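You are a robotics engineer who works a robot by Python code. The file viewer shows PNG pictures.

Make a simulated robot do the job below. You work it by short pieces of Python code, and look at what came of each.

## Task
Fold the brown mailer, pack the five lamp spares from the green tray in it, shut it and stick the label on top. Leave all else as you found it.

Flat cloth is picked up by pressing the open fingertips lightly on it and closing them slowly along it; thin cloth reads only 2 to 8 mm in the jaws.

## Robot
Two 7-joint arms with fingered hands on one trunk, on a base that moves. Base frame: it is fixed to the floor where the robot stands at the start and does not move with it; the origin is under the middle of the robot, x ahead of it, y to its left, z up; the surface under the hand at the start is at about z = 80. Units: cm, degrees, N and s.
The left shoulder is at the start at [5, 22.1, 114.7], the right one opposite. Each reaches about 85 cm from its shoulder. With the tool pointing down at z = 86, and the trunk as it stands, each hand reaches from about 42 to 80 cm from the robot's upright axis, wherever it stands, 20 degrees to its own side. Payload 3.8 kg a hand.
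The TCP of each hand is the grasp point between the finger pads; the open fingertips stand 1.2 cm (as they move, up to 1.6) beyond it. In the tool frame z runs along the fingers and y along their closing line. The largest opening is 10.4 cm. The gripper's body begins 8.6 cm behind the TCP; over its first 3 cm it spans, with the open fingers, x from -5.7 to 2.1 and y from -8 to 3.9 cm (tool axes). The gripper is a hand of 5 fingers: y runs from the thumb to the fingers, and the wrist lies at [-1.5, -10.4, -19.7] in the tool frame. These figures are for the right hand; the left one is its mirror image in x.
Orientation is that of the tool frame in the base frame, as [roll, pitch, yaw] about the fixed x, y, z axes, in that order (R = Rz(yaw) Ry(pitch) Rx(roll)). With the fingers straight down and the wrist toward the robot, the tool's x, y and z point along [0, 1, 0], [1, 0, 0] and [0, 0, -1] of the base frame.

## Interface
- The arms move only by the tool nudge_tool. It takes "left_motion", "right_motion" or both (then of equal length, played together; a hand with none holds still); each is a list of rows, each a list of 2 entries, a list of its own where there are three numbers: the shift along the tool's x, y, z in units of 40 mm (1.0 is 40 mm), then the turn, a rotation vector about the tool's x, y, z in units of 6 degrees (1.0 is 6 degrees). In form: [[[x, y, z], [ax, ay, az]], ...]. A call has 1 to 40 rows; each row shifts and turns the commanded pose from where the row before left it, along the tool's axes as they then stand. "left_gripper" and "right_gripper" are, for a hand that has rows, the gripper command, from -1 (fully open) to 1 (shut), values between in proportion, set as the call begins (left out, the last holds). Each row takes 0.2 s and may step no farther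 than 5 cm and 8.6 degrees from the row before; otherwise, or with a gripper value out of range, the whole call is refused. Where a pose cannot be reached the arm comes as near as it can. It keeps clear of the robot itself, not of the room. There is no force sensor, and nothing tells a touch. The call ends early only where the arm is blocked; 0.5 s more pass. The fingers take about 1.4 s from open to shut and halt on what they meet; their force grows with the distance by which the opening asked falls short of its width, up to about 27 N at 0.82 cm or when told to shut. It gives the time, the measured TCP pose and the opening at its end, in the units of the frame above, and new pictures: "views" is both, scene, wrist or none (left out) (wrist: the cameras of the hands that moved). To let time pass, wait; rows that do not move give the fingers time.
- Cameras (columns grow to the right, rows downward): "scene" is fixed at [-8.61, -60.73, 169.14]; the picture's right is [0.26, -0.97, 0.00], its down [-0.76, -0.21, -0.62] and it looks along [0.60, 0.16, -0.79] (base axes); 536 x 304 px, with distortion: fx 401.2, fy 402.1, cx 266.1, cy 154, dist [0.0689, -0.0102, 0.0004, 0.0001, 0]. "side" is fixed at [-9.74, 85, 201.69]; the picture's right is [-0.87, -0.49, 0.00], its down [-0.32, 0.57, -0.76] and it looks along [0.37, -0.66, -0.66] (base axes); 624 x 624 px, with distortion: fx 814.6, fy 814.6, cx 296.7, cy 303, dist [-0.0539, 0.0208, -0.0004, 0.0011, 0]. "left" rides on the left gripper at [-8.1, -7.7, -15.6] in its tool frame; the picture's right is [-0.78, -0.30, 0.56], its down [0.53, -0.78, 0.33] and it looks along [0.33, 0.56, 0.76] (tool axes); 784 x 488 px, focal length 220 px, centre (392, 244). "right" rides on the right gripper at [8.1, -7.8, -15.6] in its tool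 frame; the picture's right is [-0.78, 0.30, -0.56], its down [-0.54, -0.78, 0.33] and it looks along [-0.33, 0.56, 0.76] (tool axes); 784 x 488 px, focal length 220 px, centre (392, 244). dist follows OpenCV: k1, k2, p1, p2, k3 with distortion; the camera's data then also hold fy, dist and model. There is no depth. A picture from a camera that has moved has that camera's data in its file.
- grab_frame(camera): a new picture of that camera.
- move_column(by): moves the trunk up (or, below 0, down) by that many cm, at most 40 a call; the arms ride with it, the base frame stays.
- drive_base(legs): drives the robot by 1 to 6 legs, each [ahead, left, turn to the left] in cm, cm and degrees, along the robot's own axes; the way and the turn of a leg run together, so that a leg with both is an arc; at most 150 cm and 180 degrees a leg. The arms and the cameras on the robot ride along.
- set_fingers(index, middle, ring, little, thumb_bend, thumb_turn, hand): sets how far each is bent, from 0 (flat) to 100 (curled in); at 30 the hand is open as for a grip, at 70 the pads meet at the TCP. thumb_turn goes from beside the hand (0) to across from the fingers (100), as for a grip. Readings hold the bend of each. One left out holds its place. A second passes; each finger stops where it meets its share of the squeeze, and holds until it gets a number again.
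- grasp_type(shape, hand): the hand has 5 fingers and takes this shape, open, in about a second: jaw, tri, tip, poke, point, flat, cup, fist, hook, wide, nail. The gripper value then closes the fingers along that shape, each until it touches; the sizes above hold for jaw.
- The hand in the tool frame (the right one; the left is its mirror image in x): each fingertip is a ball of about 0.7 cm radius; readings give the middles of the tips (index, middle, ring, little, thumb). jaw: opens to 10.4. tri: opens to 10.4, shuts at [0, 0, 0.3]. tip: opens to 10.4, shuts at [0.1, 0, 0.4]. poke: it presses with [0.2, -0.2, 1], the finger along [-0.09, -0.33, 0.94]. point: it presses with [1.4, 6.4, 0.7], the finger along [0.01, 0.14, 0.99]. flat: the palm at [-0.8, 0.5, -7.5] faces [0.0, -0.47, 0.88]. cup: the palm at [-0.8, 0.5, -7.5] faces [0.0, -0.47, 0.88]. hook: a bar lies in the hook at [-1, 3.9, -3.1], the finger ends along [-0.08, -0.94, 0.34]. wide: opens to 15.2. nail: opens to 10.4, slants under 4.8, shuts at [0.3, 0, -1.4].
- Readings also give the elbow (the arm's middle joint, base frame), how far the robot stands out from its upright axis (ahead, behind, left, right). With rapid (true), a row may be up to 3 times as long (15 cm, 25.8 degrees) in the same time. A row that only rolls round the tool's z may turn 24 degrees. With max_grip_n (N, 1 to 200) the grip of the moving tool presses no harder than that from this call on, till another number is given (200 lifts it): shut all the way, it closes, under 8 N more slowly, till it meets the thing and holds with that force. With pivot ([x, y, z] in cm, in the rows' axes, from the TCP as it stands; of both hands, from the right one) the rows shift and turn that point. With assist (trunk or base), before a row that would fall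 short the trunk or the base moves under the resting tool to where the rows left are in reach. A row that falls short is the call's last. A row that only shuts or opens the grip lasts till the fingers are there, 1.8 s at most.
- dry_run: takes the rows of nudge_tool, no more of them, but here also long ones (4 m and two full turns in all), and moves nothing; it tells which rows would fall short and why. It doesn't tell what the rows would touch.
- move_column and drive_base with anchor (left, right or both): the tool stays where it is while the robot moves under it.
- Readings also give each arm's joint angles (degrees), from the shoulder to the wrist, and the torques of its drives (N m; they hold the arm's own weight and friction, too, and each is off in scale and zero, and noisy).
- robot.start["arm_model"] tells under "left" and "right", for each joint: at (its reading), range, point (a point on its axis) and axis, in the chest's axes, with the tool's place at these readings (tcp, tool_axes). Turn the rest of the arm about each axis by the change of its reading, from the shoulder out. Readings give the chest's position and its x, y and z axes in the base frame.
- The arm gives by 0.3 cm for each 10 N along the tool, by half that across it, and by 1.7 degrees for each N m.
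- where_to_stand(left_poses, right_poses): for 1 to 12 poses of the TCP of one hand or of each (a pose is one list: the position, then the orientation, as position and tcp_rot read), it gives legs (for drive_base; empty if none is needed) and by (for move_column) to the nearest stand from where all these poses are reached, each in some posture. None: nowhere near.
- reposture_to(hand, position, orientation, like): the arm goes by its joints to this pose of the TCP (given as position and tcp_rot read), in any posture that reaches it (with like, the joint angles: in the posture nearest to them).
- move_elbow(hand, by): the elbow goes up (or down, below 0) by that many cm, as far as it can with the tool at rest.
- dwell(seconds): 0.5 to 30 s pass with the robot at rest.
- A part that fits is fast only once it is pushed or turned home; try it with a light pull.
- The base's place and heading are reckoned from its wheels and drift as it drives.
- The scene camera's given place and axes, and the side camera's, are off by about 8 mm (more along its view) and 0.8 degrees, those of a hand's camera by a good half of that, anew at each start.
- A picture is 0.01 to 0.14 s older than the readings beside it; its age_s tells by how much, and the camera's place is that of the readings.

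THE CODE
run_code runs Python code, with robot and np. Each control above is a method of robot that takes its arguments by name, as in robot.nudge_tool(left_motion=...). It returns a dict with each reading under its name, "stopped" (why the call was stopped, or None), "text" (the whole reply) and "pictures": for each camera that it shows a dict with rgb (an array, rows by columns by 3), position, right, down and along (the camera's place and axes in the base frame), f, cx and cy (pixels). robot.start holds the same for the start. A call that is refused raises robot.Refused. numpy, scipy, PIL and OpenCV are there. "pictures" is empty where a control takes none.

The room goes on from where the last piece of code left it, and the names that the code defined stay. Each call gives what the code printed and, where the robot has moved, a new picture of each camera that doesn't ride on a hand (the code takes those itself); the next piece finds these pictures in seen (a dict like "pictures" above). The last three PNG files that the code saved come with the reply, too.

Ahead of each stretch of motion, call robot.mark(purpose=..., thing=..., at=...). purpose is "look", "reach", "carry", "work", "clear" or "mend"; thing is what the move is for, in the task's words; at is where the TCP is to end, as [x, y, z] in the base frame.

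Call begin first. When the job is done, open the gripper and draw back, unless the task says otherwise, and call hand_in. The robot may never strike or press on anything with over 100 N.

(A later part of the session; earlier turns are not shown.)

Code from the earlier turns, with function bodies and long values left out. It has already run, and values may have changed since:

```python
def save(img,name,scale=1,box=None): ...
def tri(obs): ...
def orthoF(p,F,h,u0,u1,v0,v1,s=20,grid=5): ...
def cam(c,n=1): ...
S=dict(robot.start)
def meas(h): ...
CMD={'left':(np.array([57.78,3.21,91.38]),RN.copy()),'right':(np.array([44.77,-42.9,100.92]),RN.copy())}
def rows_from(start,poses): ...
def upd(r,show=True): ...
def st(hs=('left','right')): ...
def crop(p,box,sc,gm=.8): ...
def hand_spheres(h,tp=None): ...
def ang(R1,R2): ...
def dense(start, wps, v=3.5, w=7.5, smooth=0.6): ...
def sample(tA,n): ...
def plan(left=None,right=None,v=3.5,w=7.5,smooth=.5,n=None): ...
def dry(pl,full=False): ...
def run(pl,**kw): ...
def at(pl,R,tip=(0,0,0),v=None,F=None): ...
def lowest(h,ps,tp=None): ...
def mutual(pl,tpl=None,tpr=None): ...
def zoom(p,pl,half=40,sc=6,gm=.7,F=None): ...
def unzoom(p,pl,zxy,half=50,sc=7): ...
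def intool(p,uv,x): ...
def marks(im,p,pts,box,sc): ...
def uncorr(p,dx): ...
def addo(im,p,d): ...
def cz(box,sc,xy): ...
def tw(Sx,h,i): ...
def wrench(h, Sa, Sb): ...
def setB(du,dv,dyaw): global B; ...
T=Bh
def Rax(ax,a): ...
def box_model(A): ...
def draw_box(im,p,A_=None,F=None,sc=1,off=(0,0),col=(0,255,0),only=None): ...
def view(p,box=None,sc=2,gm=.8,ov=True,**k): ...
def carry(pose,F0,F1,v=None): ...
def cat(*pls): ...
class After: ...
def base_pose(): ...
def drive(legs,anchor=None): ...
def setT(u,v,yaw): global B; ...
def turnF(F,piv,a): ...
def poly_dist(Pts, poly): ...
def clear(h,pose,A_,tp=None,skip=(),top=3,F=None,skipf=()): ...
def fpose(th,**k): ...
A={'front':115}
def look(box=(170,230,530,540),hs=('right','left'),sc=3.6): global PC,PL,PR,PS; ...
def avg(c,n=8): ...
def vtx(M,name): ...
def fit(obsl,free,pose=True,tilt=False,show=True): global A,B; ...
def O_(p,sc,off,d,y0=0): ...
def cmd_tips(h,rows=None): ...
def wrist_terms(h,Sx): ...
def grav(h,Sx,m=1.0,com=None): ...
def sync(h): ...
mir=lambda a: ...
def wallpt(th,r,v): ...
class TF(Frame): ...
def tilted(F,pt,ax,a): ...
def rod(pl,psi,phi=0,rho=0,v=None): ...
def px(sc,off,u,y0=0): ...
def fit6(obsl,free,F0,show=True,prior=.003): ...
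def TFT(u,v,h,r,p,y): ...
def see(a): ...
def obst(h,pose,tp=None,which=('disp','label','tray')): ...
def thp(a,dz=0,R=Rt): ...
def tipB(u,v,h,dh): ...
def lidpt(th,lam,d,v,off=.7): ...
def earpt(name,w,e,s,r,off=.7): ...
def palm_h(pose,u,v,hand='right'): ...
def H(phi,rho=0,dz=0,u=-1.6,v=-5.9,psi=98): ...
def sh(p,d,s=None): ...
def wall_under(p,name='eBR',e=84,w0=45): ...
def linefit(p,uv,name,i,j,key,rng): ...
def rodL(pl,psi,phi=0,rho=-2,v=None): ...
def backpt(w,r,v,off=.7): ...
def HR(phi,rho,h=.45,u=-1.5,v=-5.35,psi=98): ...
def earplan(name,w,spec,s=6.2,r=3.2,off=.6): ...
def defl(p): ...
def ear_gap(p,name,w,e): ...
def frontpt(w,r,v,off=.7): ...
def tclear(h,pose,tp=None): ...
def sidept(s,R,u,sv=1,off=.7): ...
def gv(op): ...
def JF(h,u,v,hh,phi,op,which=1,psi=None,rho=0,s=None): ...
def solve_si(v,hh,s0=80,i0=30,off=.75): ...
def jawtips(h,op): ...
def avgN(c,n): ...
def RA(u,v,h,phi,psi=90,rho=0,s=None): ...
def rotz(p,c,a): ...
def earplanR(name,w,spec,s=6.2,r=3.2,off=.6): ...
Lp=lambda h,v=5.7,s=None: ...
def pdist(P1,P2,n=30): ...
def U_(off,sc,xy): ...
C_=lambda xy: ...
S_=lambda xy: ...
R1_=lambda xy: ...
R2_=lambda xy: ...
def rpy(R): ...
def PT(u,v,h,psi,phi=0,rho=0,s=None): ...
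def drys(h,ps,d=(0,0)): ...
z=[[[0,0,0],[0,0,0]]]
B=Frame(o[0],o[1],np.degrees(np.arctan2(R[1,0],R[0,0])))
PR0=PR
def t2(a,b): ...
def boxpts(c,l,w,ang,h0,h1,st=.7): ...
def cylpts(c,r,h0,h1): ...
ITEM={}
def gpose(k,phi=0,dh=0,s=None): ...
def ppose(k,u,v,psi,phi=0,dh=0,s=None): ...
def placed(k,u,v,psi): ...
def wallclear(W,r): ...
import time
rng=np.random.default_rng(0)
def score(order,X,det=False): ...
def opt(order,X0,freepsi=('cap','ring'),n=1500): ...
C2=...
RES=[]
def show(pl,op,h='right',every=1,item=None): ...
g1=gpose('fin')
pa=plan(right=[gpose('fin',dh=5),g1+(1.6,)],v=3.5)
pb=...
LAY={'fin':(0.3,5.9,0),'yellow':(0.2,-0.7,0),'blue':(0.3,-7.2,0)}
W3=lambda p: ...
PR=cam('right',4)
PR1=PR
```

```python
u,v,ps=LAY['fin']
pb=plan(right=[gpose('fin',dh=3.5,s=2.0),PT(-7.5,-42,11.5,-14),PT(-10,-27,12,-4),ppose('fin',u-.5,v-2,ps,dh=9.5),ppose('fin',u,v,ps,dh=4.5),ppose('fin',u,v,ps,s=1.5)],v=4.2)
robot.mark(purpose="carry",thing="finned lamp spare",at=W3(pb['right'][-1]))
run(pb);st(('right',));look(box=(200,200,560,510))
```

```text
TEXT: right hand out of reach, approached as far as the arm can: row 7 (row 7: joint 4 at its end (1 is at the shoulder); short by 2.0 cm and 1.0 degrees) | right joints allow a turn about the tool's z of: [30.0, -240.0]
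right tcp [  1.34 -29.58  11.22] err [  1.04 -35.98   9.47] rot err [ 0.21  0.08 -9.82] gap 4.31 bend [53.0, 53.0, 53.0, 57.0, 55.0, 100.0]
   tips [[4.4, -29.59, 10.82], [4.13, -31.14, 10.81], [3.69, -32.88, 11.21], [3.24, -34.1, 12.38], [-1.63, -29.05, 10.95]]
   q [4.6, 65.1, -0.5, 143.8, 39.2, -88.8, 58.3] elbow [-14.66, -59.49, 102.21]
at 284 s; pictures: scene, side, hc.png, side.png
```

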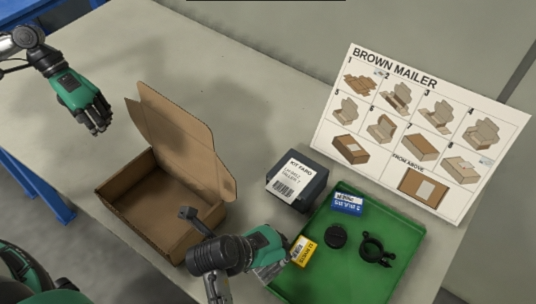

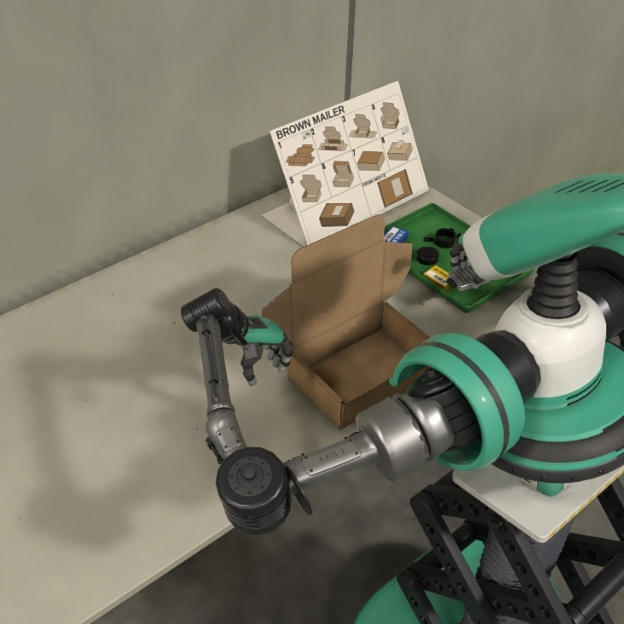

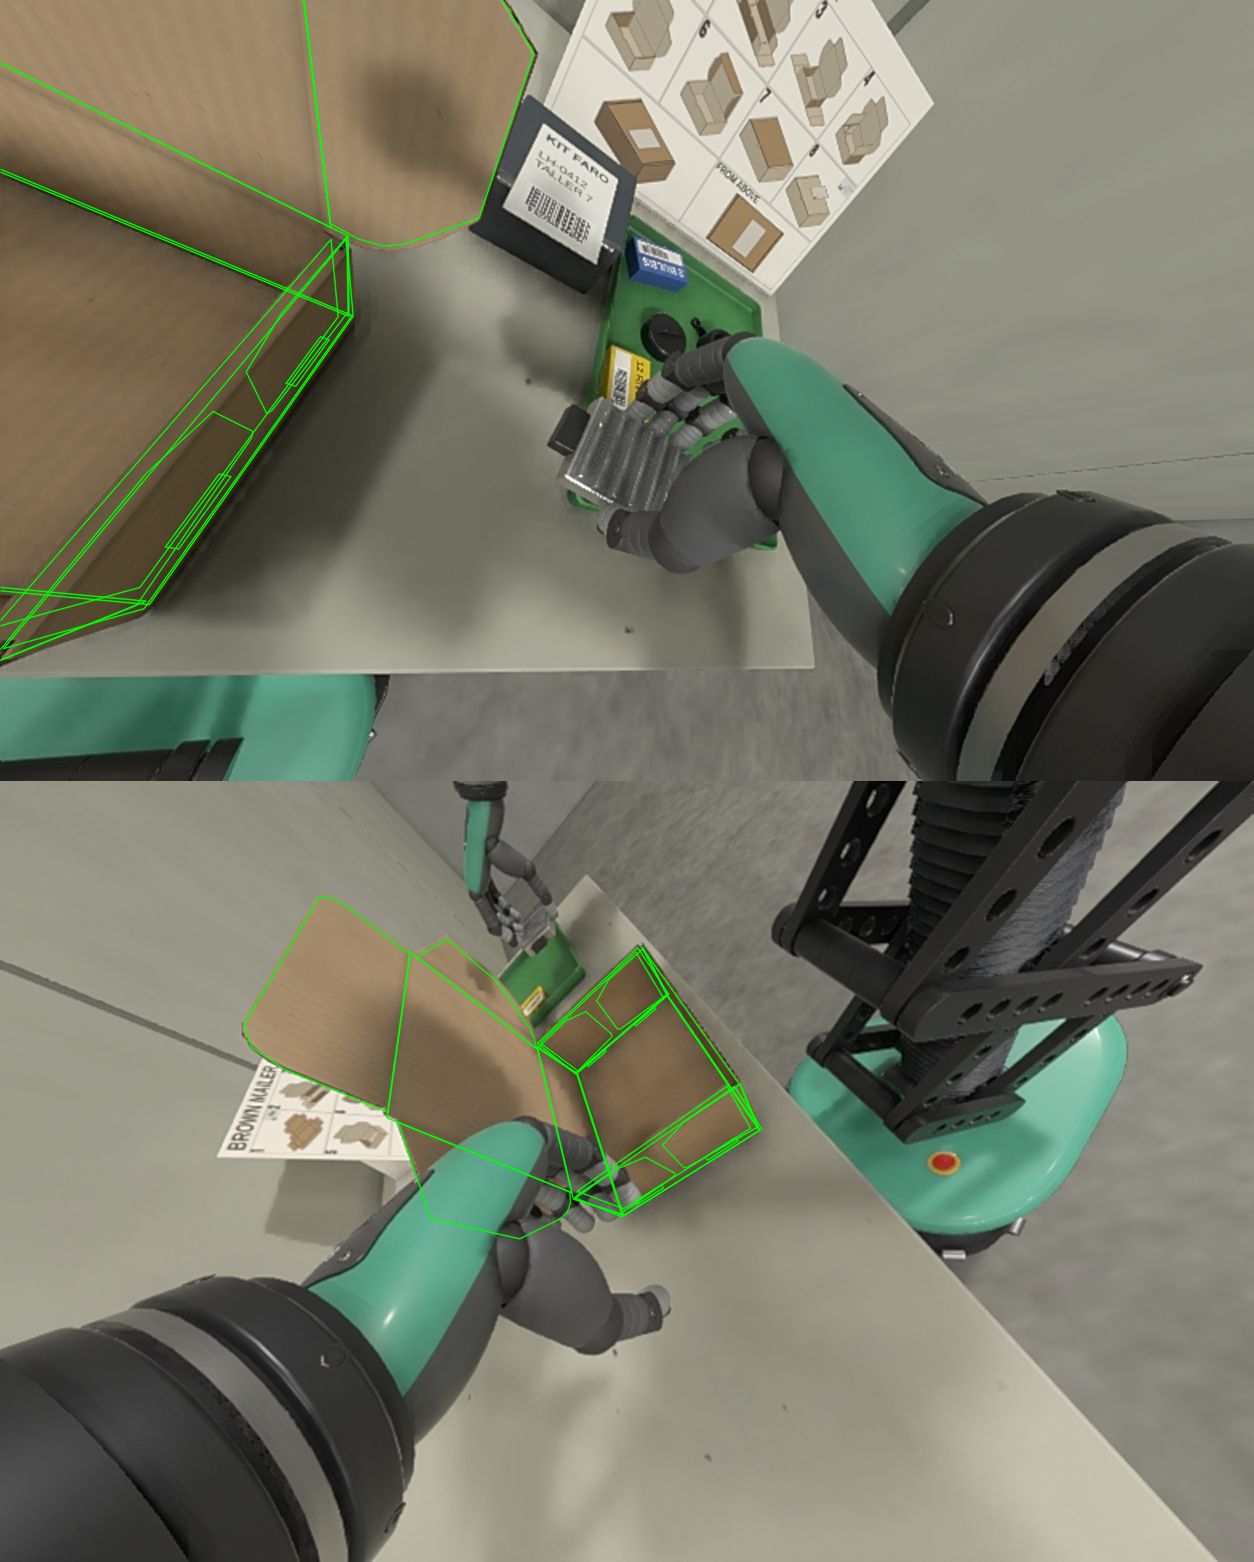

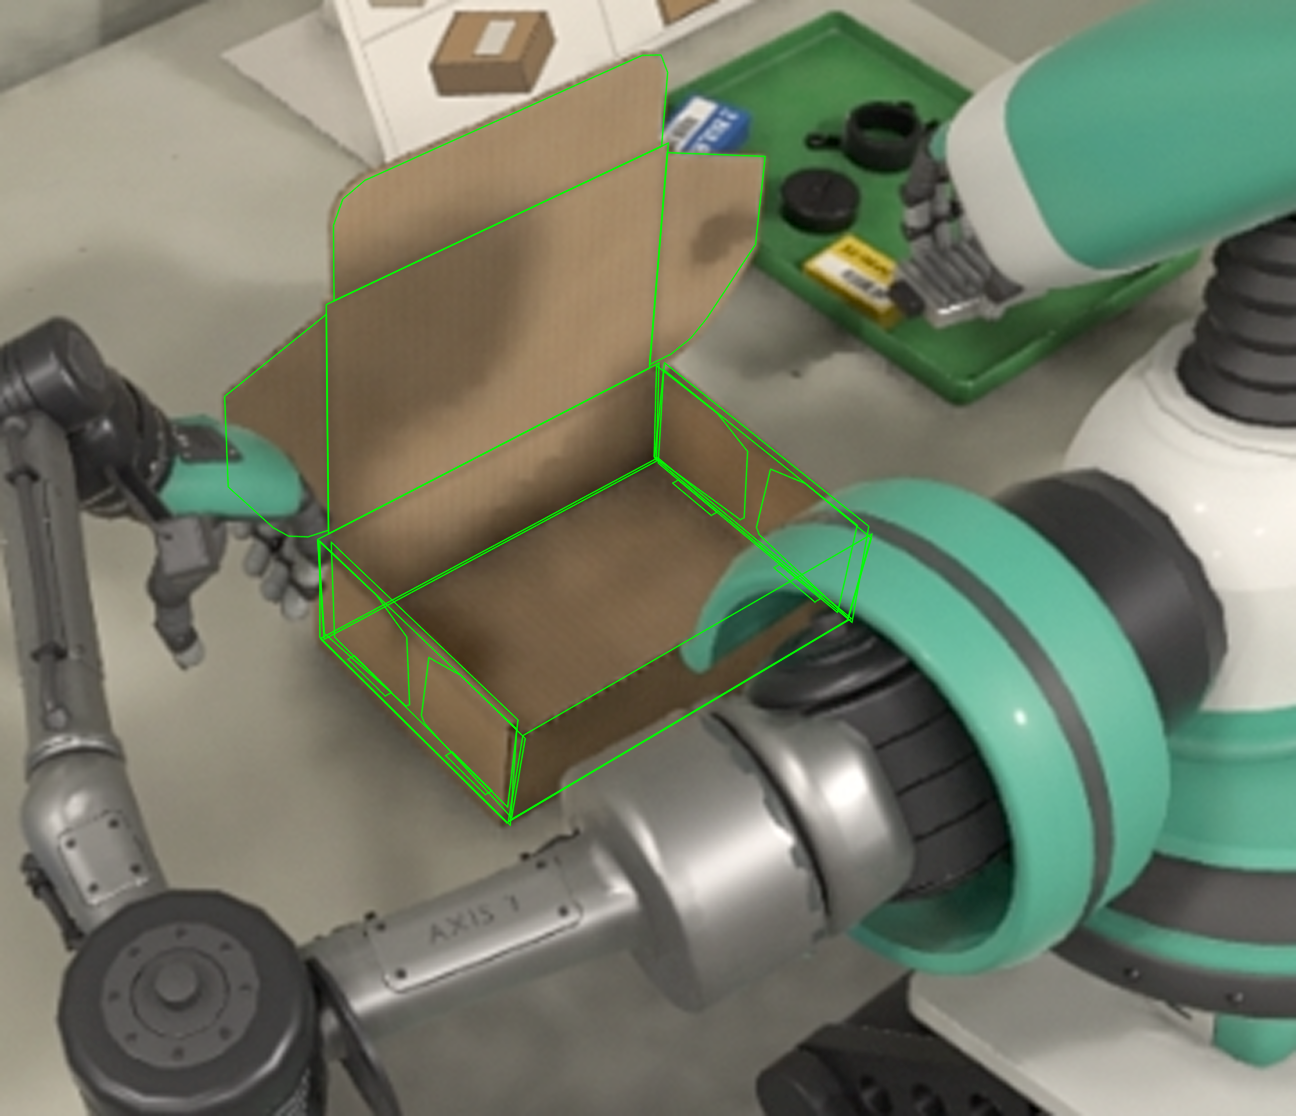

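```python
sync('right')
def go(pl,**kw):
    n=len(next(iter(pl.values())));k=int(np.ceil(n/40));idx=sorted(set(list(range(k-1,n,k))+[n-1]))
    r=robot.dry_run(**{h+'_motion':rows_from(CMD[h],[ps[i] for i in idx]) for h,ps in pl.items()})
    if 'every row is in reach' not in r['text']: print('NOT RUN:',r['text']);raise RuntimeError('reach')
    r=run(pl,**kw)
    if 'out of reach' in r['text']:
        for h in pl: sync(h)
        raise RuntimeError('short')
    return r
_upd=upd
def upd(r,show=True):
    r2=dict(r);r2['text']='\n'.join(l for l in r['text'].split('\n') if 'joints allow' not in l);_upd(r2,show);return r
pb=plan(right=[PT(-8.4,-29,12,-5,-6),ppose('fin',u-.7,v-3,ps,-2,dh=9.5),ppose('fin',u,v,ps,dh=4.5),ppose('fin',u,v,ps,s=1.5)],v=4.2)
show(pb,4.4)
if min(clear('right',b,A,jawtips('right',4.4),top=1,skip=('base',))[0][0] for b in pb['right'])>1.3:
    robot.mark(purpose="carry",thing="finned lamp spare",at=W3(pb['right'][-1]))
    go(pb);st(('right',));look(box=(200,200,560,510))
```

```text
sync right dp [  1.04 -35.97   9.75] dang 9.81 norms 1.0 1.0
0 [ -7.8 -39.2  11.5] [(9.8, 'dR', 'palm'), (9.9, 'dR', 'index')] (12.8, 'label', 'index')
1 [ -8.  -36.   11.7] [(6.8, 'dR', 'index'), (7.0, 'dR', 'palm')] (12.4, 'label', 'middle')
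2 [ -8.2 -32.   11.9] [(3.1, 'dR', 'index'), (4.1, 'dR', 'palm')] (12.4, 'label', 'middle')
3 [ -8.3 -28.   11.9] [(1.4, 'dR', 'middle'), (1.9, 'dR', 'index')] (12.4, 'label', 'middle')
4 [ -8.3 -24.   11.8] [(1.9, 'dR', 'middle'), (1.9, 'dR', 'ring')] (12.7, 'label', 'middle')
5 [ -8.2 -20.   11.7] [(2.8, 'iR', 'middle'), (2.8, 'lid', 'middle')] (14.0, 'label', 'ring')
6 [ -8.1 -16.   11.6] [(2.9, 'lid', 'middle'), (3.4, 'lid', 'ring')] (15.9, 'label', 'ring')
7 [ -8.  -12.   11.4] [(3.1, 'lid', 'middle'), (3.5, 'lid', 'ring')] (18.4, 'label', 'little')
8 [-7.9 -8.2 11. ] [(3.2, 'lid', 'middle'), (3.6, 'lid', 'ring')] (21.0, 'label', 'little')
9 [-7.5 -5.4  8.9] [(2.9, 'lid', 'middle'), (3.3, 'lid', 'ring')] (22.4, 'label', 'little')
10 [-7.1 -4.   6.1] [(2.6, 'lid', 'middle'), (3.0, 'back', 'middle')] (22.9, 'label', 'little')
11 [-7.  -3.8  4.5] [(2.6, 'back', 'middle'), (2.6, 'lid', 'middle')] (22.9, 'label', 'little')
12 [-7.  -3.8  3.1] [(1.7, 'base', 'middle'), (1.8, 'base', 'index')] (22.9, 'label', 'little')
13 [-7.  -3.8  2. ] [(0.7, 'base', 'middle'), (0.7, 'base', 'index')] (22.9, 'label', 'little')
14 [-7.  -3.8  1.7] [(0.4, 'base', 'middle'), (0.5, 'base', 'index')] (22.9, 'label', 'little')
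right tcp [0.23 6.41 1.46] err [-0.07  0.01 -0.29] rot err [0.1  0.   0.08] gap 4.31 bend [53.0, 53.0, 53.0, 57.0, 56.0, 100.0]
   tips [[3.18, 6.96, 1.09], [3.25, 5.35, 1.06], [3.26, 3.6, 1.33], [2.87, 2.29, 2.63], [-2.85, 6.18, 1.2]]
   q [59.1, 9.9, -80.8, 107.2, 15.4, -101.0, 85.5] elbow [13.35, -44.11, 96.51]
at 287 s; pictures: scene, side, hc.png, side.png
```

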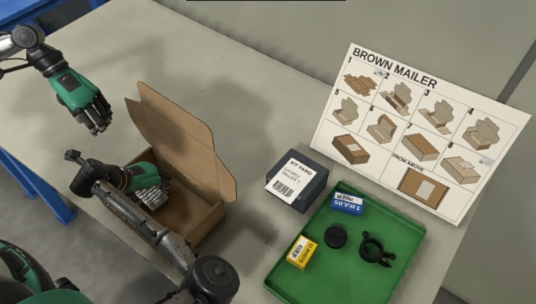

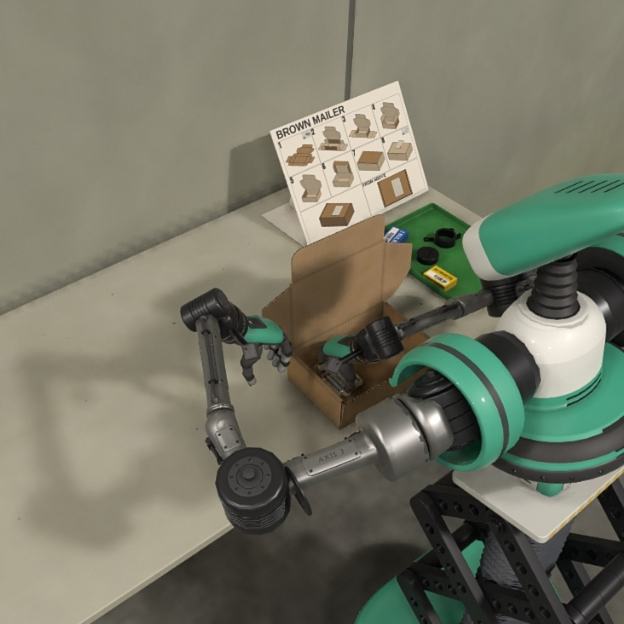

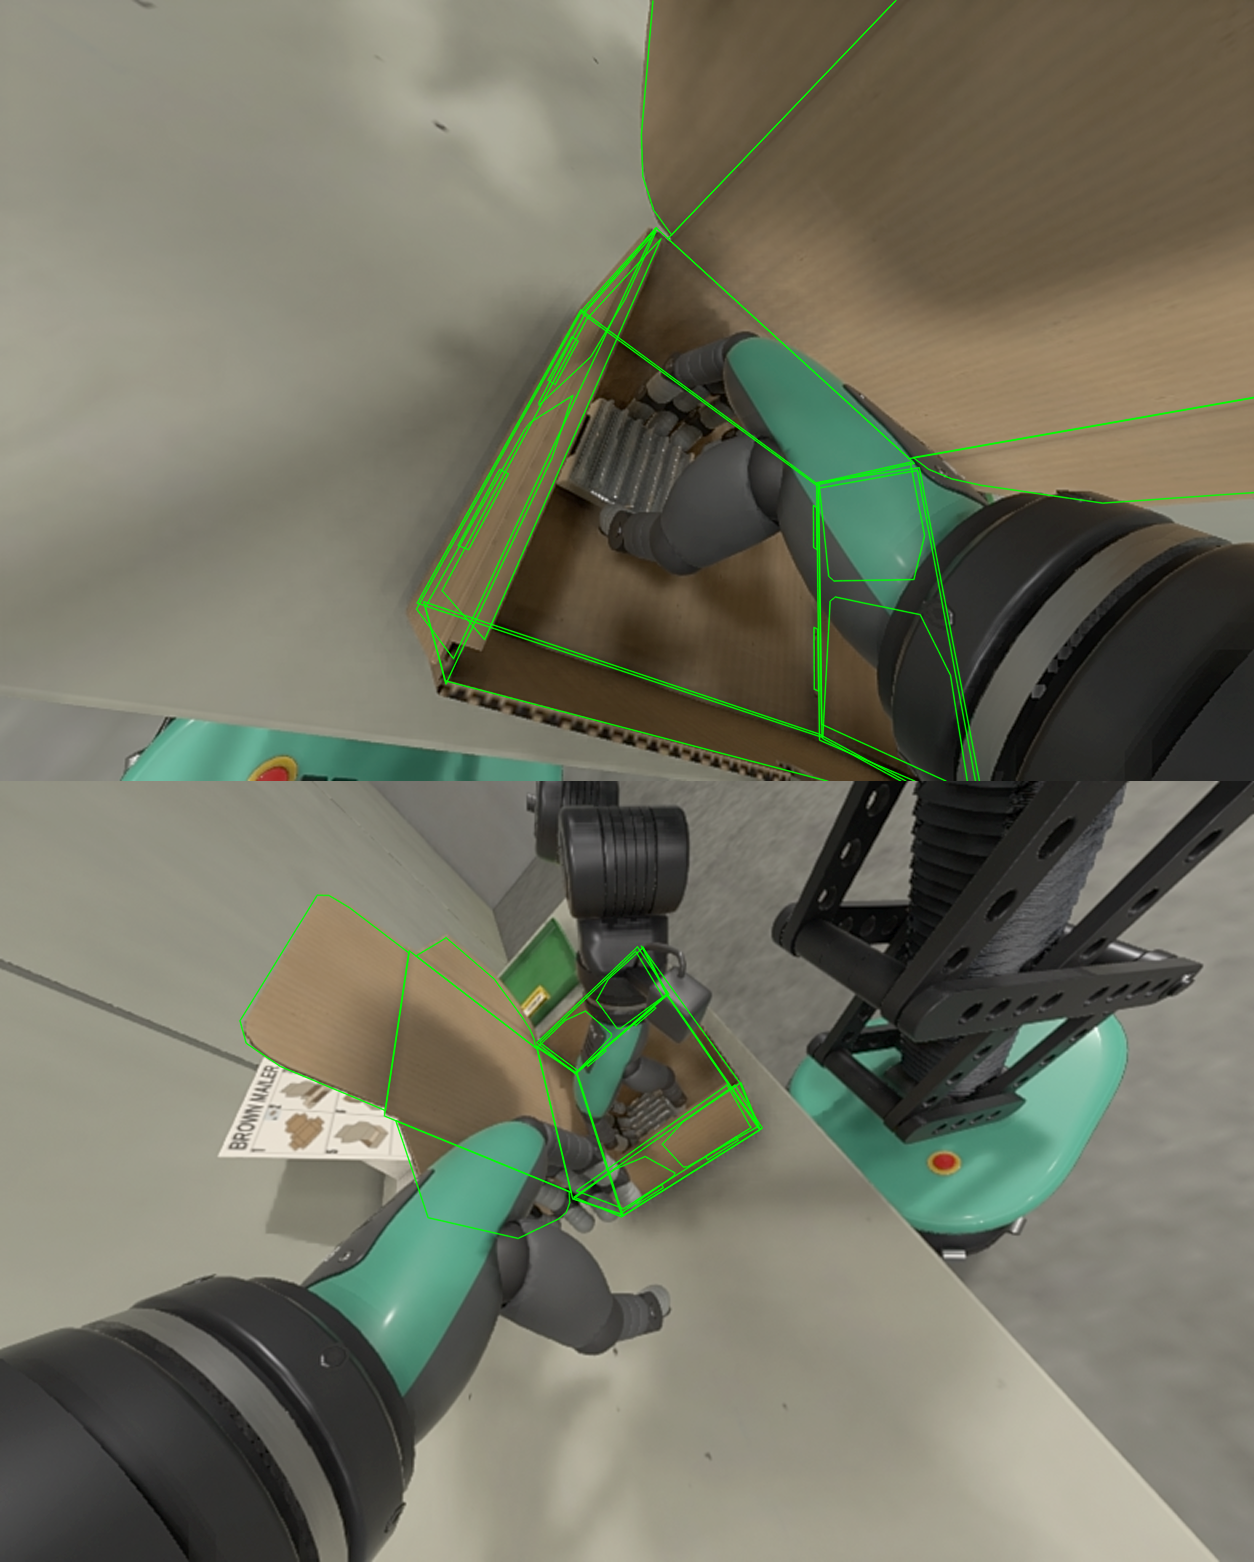

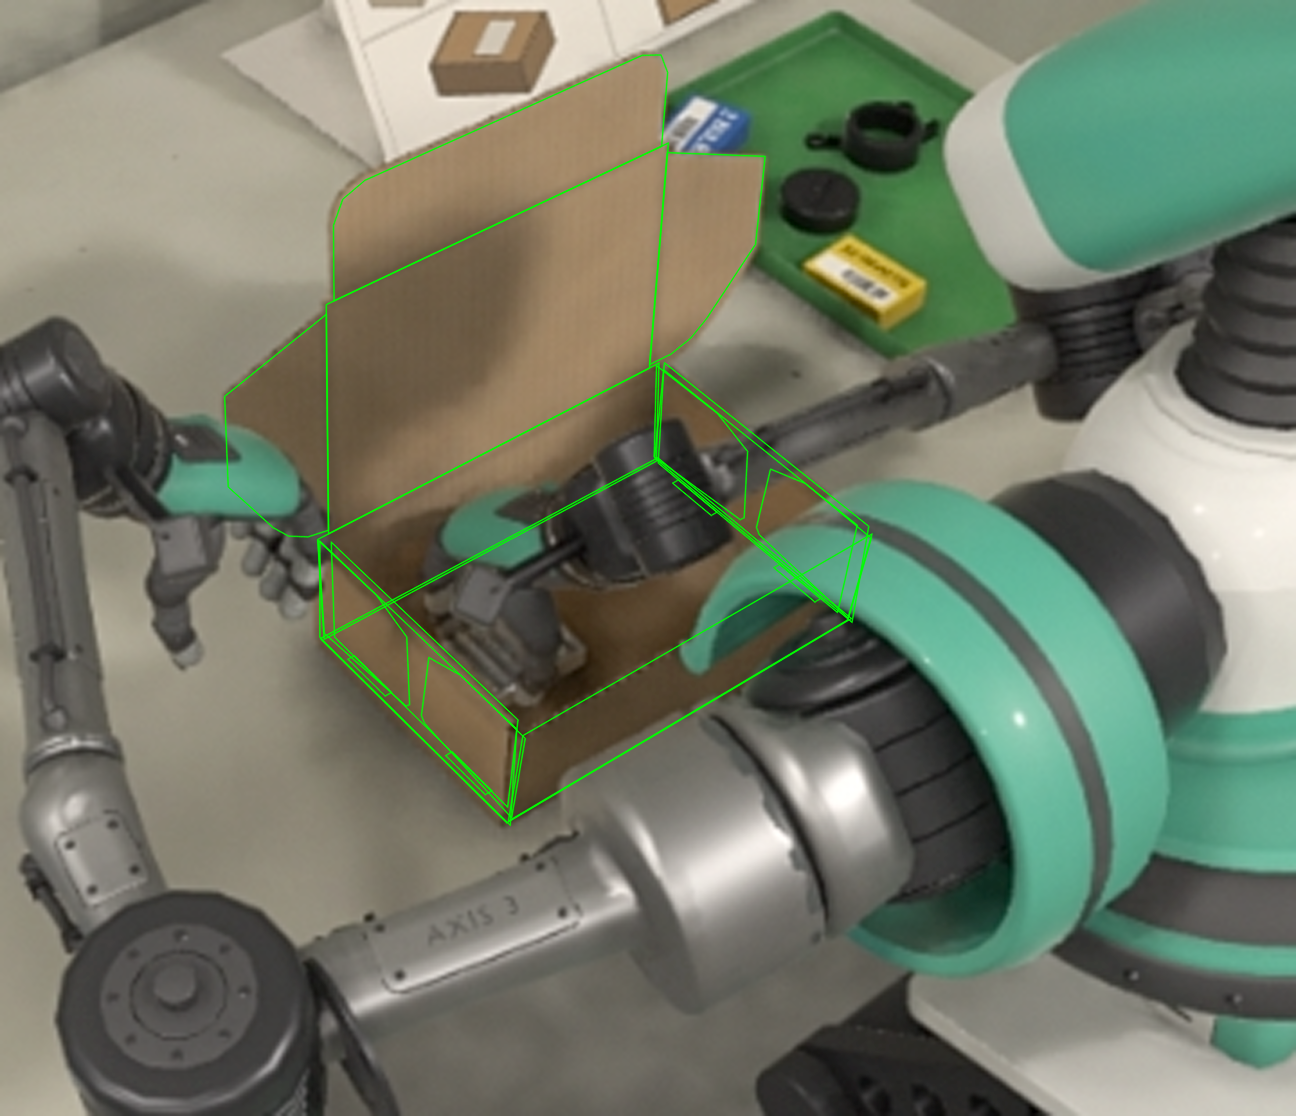

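```python
o1=orthoF(PR1,T,2.5,-3,16,-64,-40,s=45,grid=1);o2=orthoF(PR1,T,2.9,14,26,-54,-40,s=45,grid=1);o3=orthoF(PR0,T,2.9,14,26,-54,-40,s=45,grid=1)
save(o1,'o1.png');save(np.hstack([o2,o3]),'o2.png')
for nm,a,b in [('Y1',(438,384),(453,301)),('Y2',(519,394),(573,327)),('Y3',(515,487),(580,468)),('Y4',(425,489),(442,465)),('B1',(479,204),(496,54)),('B2',(578,224),(625,104)),('B3',(590,265),(647,160)),('B4',(490,254),(520,130))]:
    r=tri([(PR0,U_((0,0),1.8,a)),(PR1,U_((0,0),1.8,b))]);print(nm,T.l(r[0]).round(2),np.round(r[1],2))
```

```text
Y1 [  5.7  -41.82   2.19] [0.04 0.04]
Y2 [  6.3  -46.43   1.75] [0. 0.]
Y3 [ -0.2  -46.88   1.37] [0.1 0.1]
Y4 [ -0.69 -42.15   1.77] [0.05 0.05]
B1 [ 20.62 -42.18   2.71] [0.02 0.02]
B2 [ 23.03 -49.27   2.68] [0.12 0.12]
B3 [ 19.15 -50.55   2.58] [0.06 0.06]
B4 [ 16.91 -43.49   2.14] [0.08 0.08]
at 287 s; pictures: o1.png, o2.png
```

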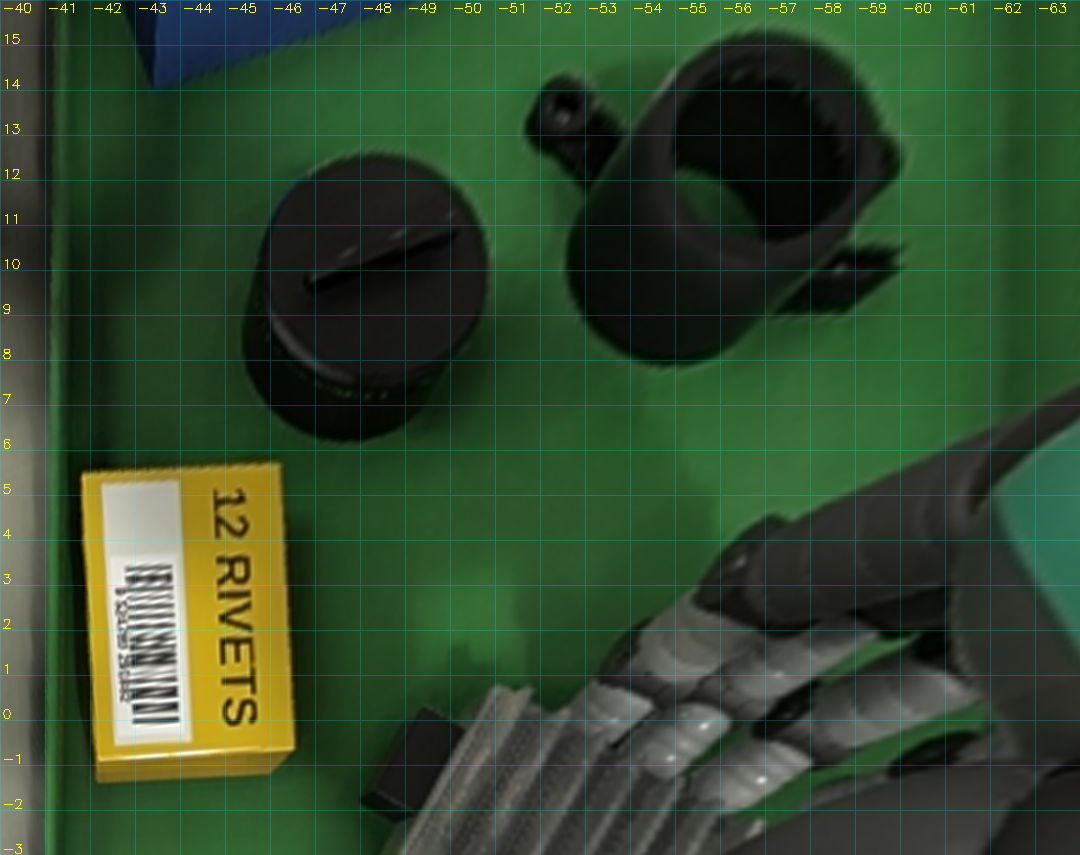

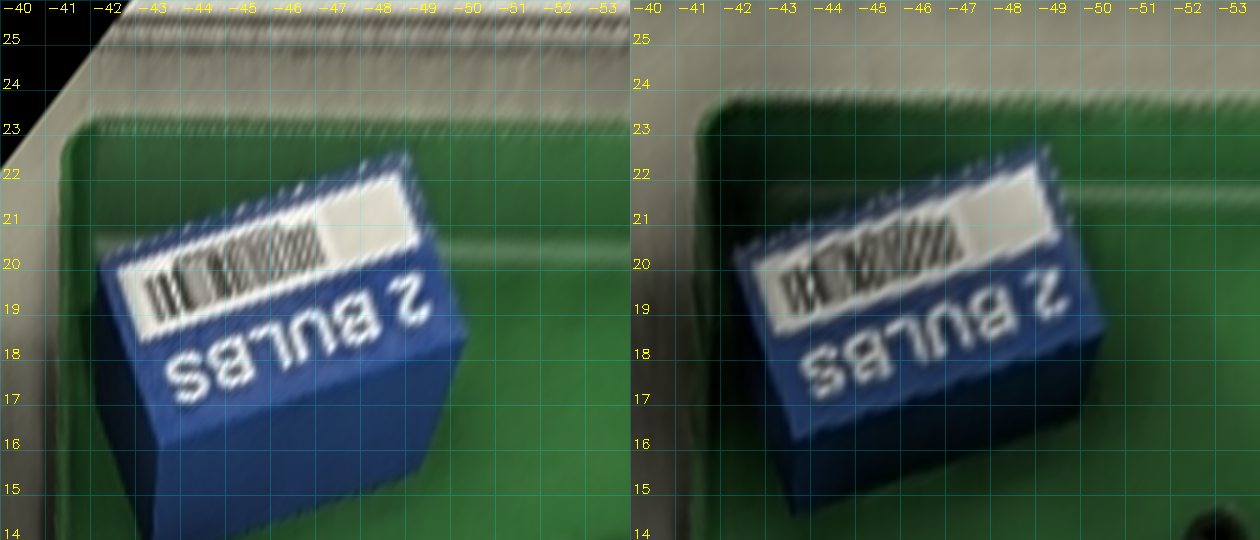

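```python
ITEM['yellow'].update(c=(2.5,-44.25),psi=2.7,w=6.45,h=1.9,xo=0.6)
ITEM['blue'].update(c=(19.72,-46.47),psi=18.4,w=4.35,h=2.35,xo=1.5)
ITEM['cap'].update(c=(10.4,-48.5));ITEM['ring'].update(c=(12.15,-56.6))
def PASS(v=-29,h=12.3,psi=-2): return PT(-11.0,v,h,psi,-12)
def minclear(pl,op,h='right',skip=('base',)):
    tp=jawtips(h,op);c=[(clear(h,b,A,tp,top=1,skip=skip)[0],i) for i,b in enumerate(pl[h])];o=[(obst(h,b,tp,('disp','label'))[0],i) for i,b in enumerate(pl[h])]
    return min(c),min(o)
u,v,ps=LAY['fin']
pc=plan(right=[ppose('fin',u,v,ps,dh=4.5,s=2.6),ppose('fin',u-1.2,v-3.5,ps,-4,dh=9.0),PASS(-24,11.5),PASS(-31,11.3),PT(-2,-41.5,9,2,-4),gpose('yellow',dh=3.5),gpose('yellow',s=1.5)],v=4.4)
print(minclear(pc,7.7));ok=dry(pc)
if ok and minclear(pc,7.7)[0][0][0]>1.0:
    robot.mark(purpose="clear",thing="finned lamp spare",at=W3(CMD['right']))
    upd(robot.nudge_tool(right_motion=z,right_gripper=gv(5.8)))
    robot.mark(purpose="reach",thing="yellow rivet carton",at=W3(pc['right'][-1]))
    go(pc,right_gripper=gv(7.7))
    print(T.l(meas('right')[0]),T.l(CMD['right'][0]),S['right_finger_gap'],S['right_bend'])
    PR=cam('right',4);save(view(PR,sc=1.8,ov=False),'hc.png')
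```

```text
(((1.7, 'sR', 'index'), 7), ((4.8, 'label', 'index'), 14))
18 rows: every row is in reach
[  2.63 -43.7    1.94] [  2.47 -43.65   1.9 ] 7.62 [40.0, 40.0, 40.0, 40.0, 41.0, 99.0]
at 293 s; pictures: scene, side, hc.png
```

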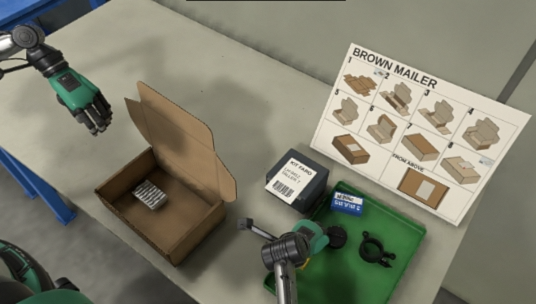

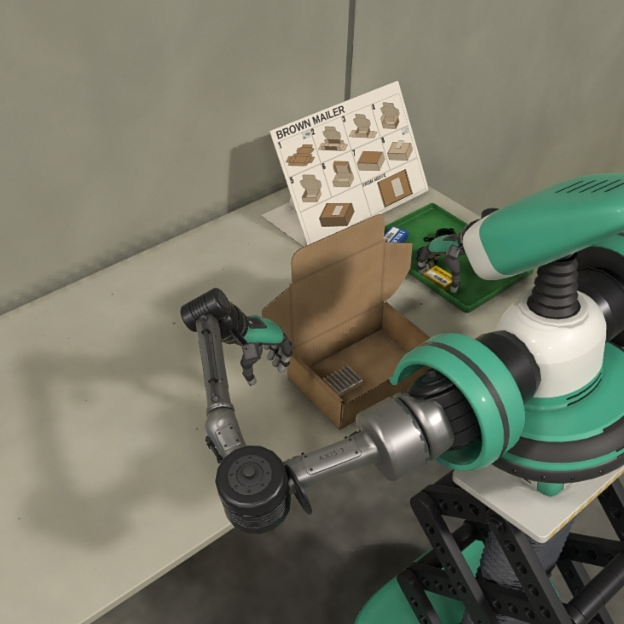

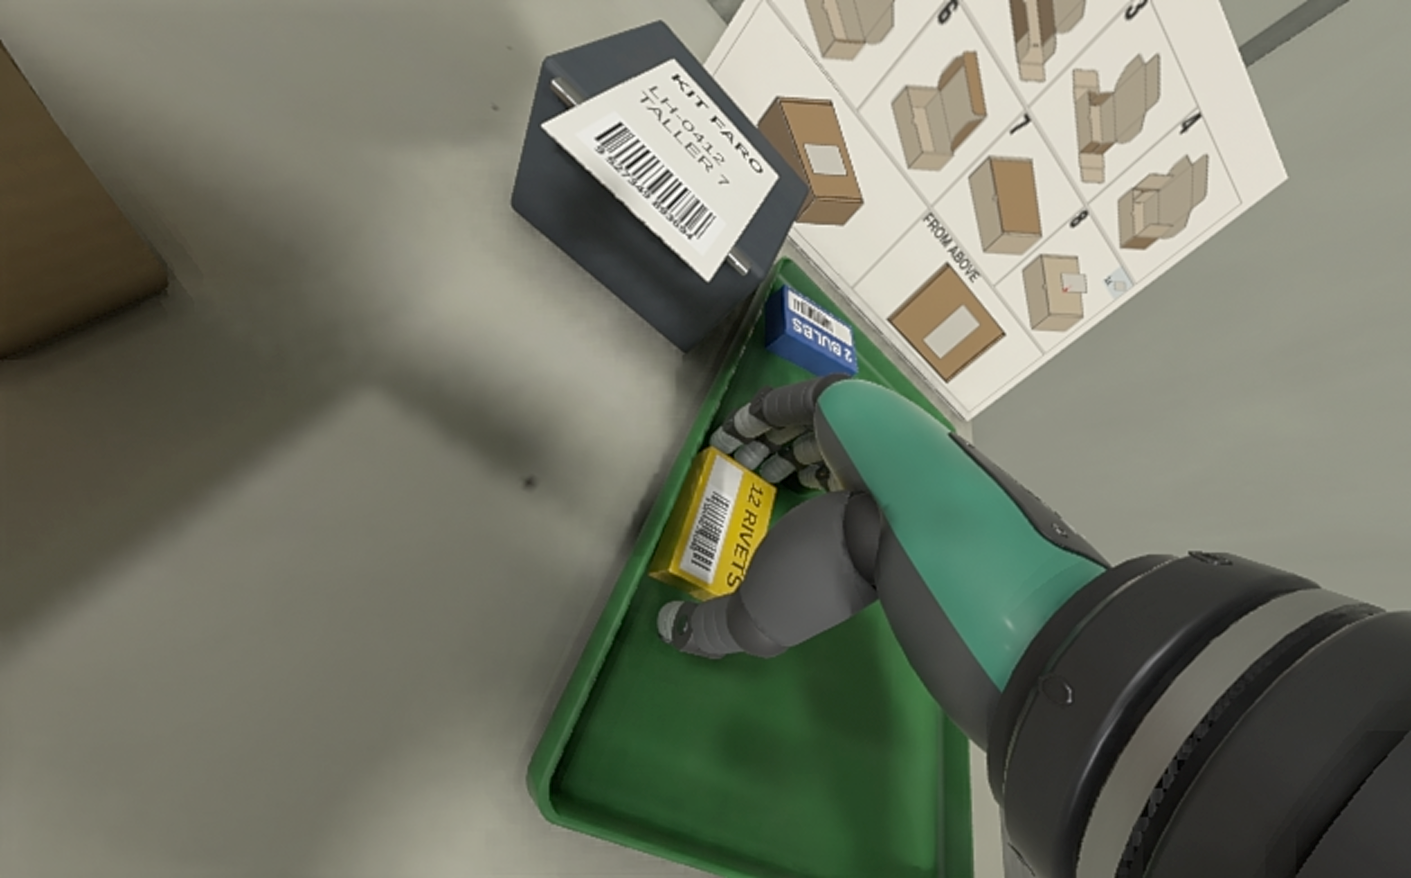

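```python
PR2=PR
PL=cam('left',4);PC=cam('scene');PS=cam('side')
save(np.hstack([orthoF(p,B,2.5,-9,9,-13,13,s=20,grid=2) for p in (PL,PC,PS)]),'o.png')
upd(robot.nudge_tool(right_motion=z,right_gripper=1.0,max_grip_n=12))
print(T.l(meas('right')[0]),S['right_finger_gap'],S['right_bend'],S['right_fingertips'])
PR=cam('right',4);save(view(PR,(300,190,520,400),sc=4,ov=False),'hc.png')
```

```text
[  2.64 -43.67   1.95] 5.82 [47.0, 47.0, 47.0, 51.0, 49.0, 99.0] [[0.61, 3.68, 0.42], [-1.12, 3.89, 0.41], [-2.82, 3.73, 0.17], [-4.18, 3.53, -1.18], [0.14, -3.69, 0.29]]
at 294 s; pictures: scene, side, o.png, hc.png
```

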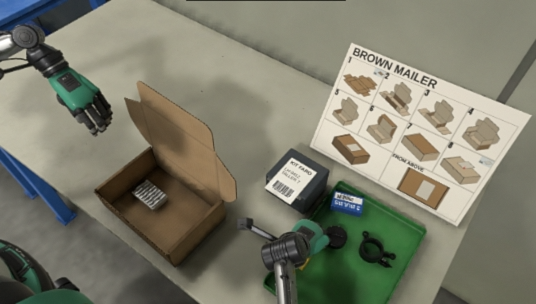

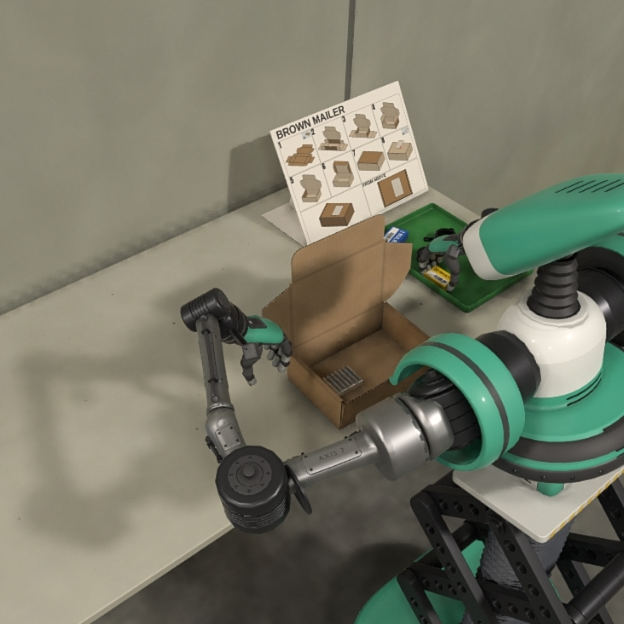

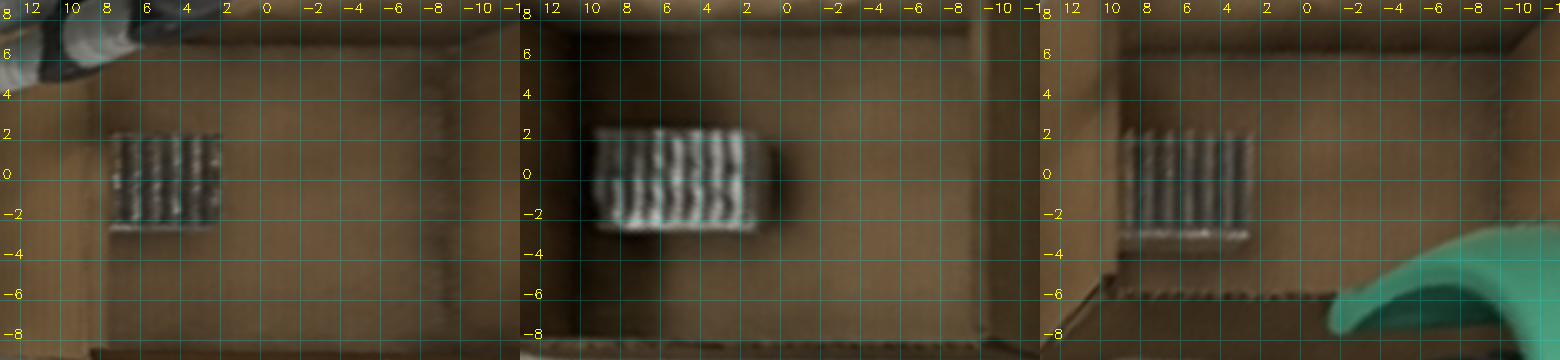

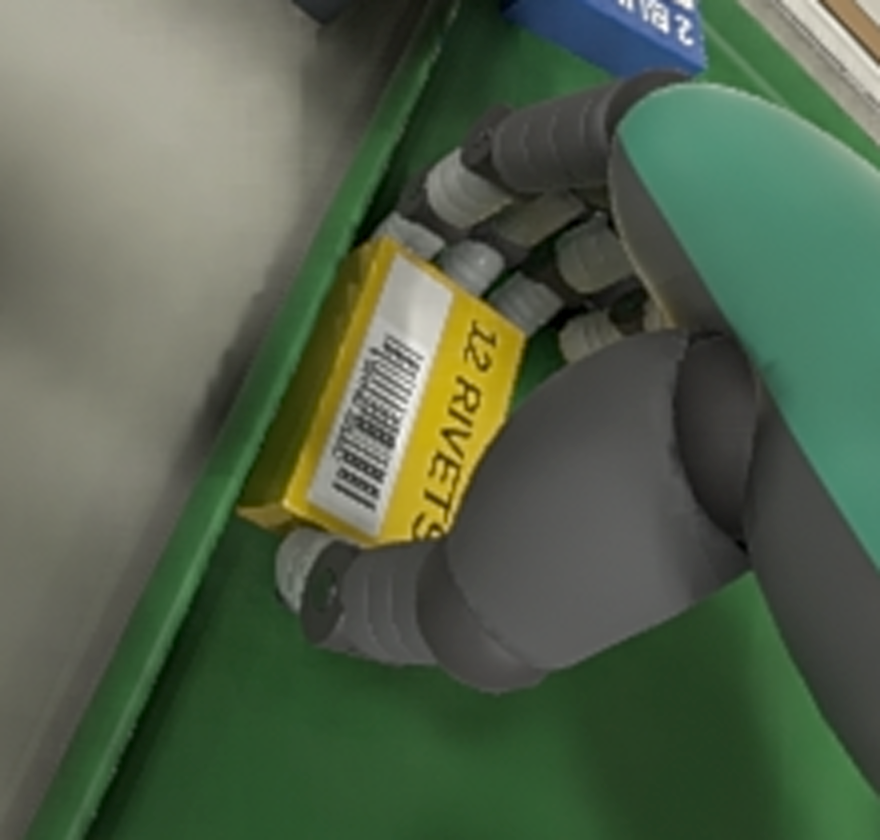

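```python
u,v,ps=LAY['yellow']=(0.1,-0.8,0)
pb=plan(right=[gpose('yellow',dh=3.5,s=2.2),PT(-4,-40,10.5,2,-5),PASS(-31),PASS(-25),ppose('yellow',u-1,v-2,ps,-3,dh=9.3),ppose('yellow',u,v,ps,dh=4.5),ppose('yellow',u,v,ps,s=1.5)],v=4.2)
print(minclear(pb,6.0))
robot.mark(purpose="carry",thing="yellow rivet carton",at=W3(pb['right'][-1]))
go(pb);st(('right',))
PR=cam('right',4);PL=cam('left',3);save(np.vstack([view(PR,(200,130,600,450),sc=2.6,ov=False),view(PL,(300,80,700,300),sc=2.6,ov=False)]),'hc.png')
```

```text
(((2.2, 'back', 'middle'), 16), ((4.8, 'label', 'index'), 1))
right tcp [ 0.17 -0.12  1.68] err [ 0.07  0.08 -0.07] rot err [-0.1   0.4   0.18] gap 5.81 bend [47.0, 47.0, 47.0, 51.0, 49.0, 100.0]
   tips [[3.85, 0.51, 1.23], [4.07, -1.22, 1.24], [3.91, -2.92, 1.49], [3.57, -4.34, 2.8], [-3.54, -0.15, 1.38]]
   q [66.9, 24.0, -87.1, 118.7, 23.4, -97.0, 91.7] elbow [11.6, -51.43, 100.58]
at 299 s; pictures: scene, side, hc.png
```

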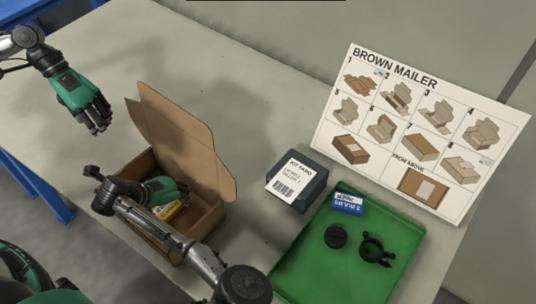

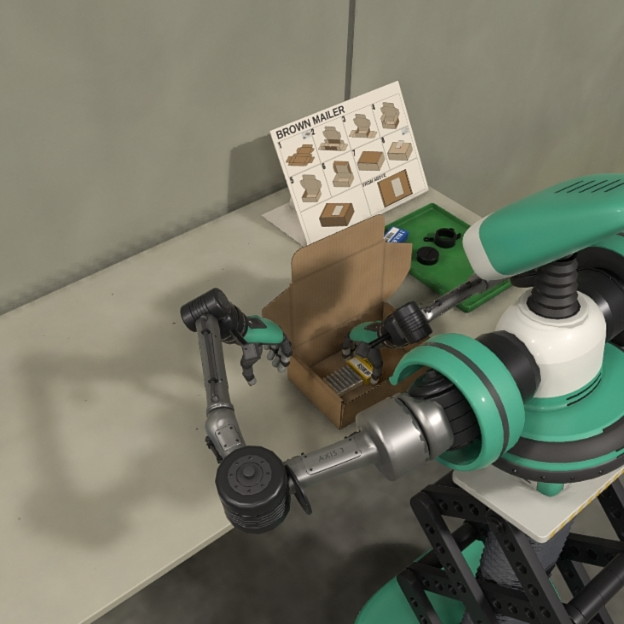

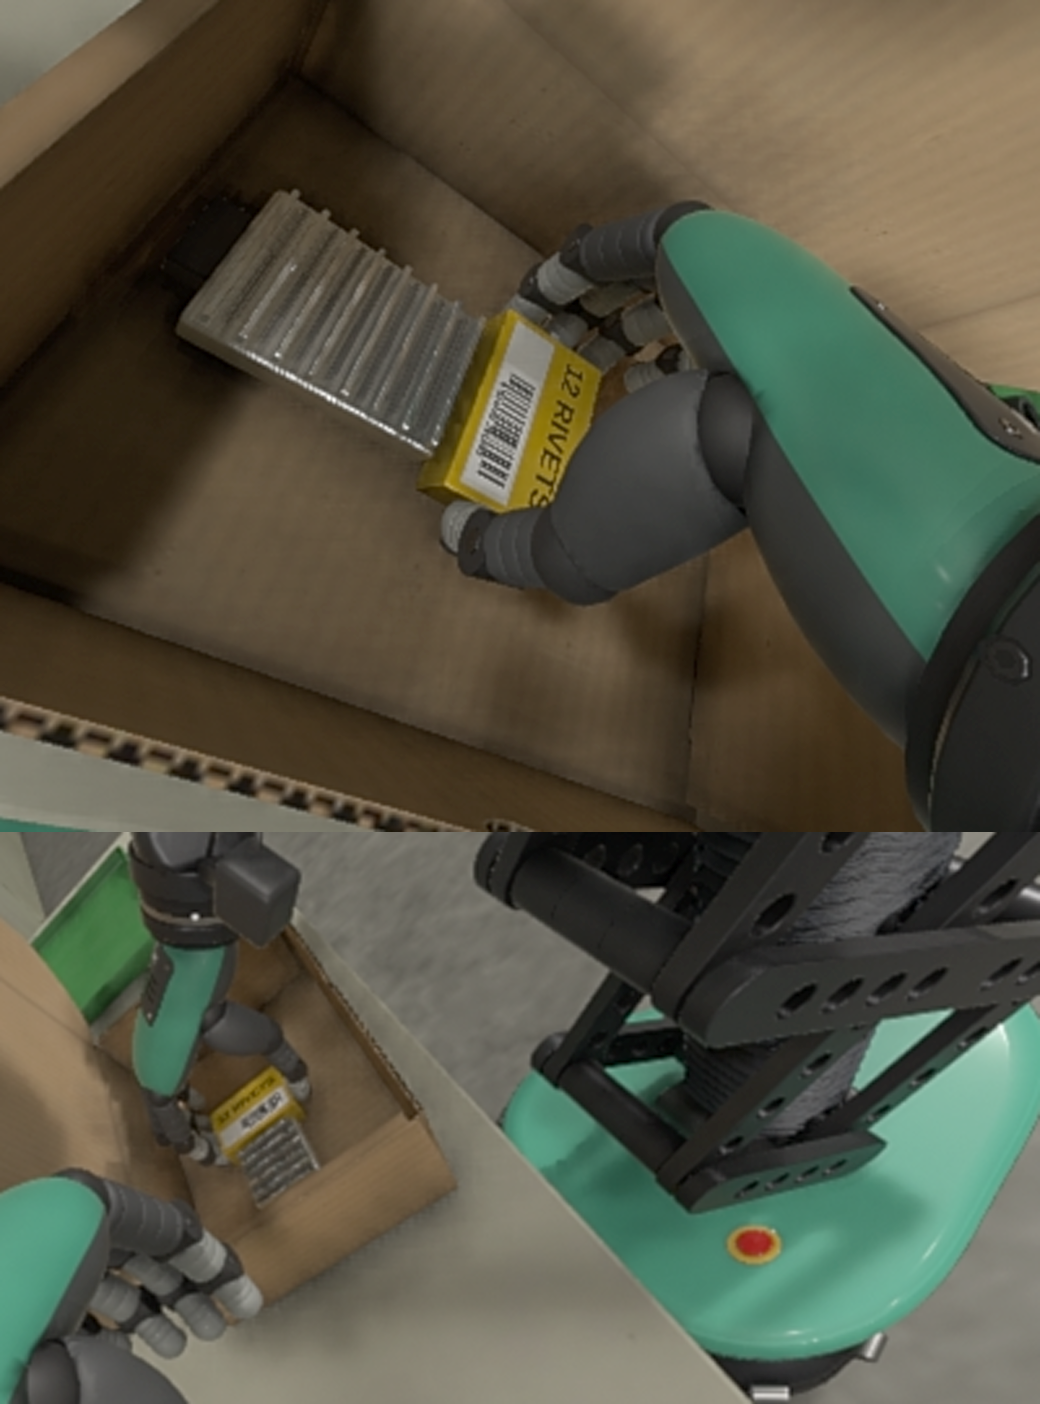

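```python
def hold(h,n=1): return {h:[CMD[h]]*n}
u,v,ps=LAY['yellow']
pc=plan(right=[ppose('yellow',u,v,ps,dh=4.5,s=2.6),ppose('yellow',u-1.5,v-3,ps,-4,dh=9.0),PASS(-24,11.7),PASS(-31,11.7),PT(1,-43,11.8,6,-5),PT(14,-45,10.5,15,0),gpose('blue',dh=4.8)],v=4.5)
print(minclear(pc,7.4))
robot.mark(purpose="reach",thing="blue bulb carton",at=W3(gpose('blue')))
go(cat(hold('right',2),pc),right_gripper=gv(7.4))
print(T.l(meas('right')[0]),T.l(CMD['right'][0]),S['right_finger_gap'],S['right_bend'])
PR=cam('right',4);PR3=PR;save(view(PR,sc=1.8,ov=False),'hc.png')
save(orthoF(PR,T,2.75,13,27,-54,-38,s=50,grid=1),'o.png')
```

```text
(((1.9, 'sR', 'middle'), 5), ((3.4, 'disp', 'index'), 15))
[ 19.12 -45.17   7.1 ] [ 19.25 -45.05   7.15] 7.24 [41.0, 42.0, 41.0, 41.0, 43.0, 99.0]
at 304 s; pictures: scene, side, hc.png, o.png
```

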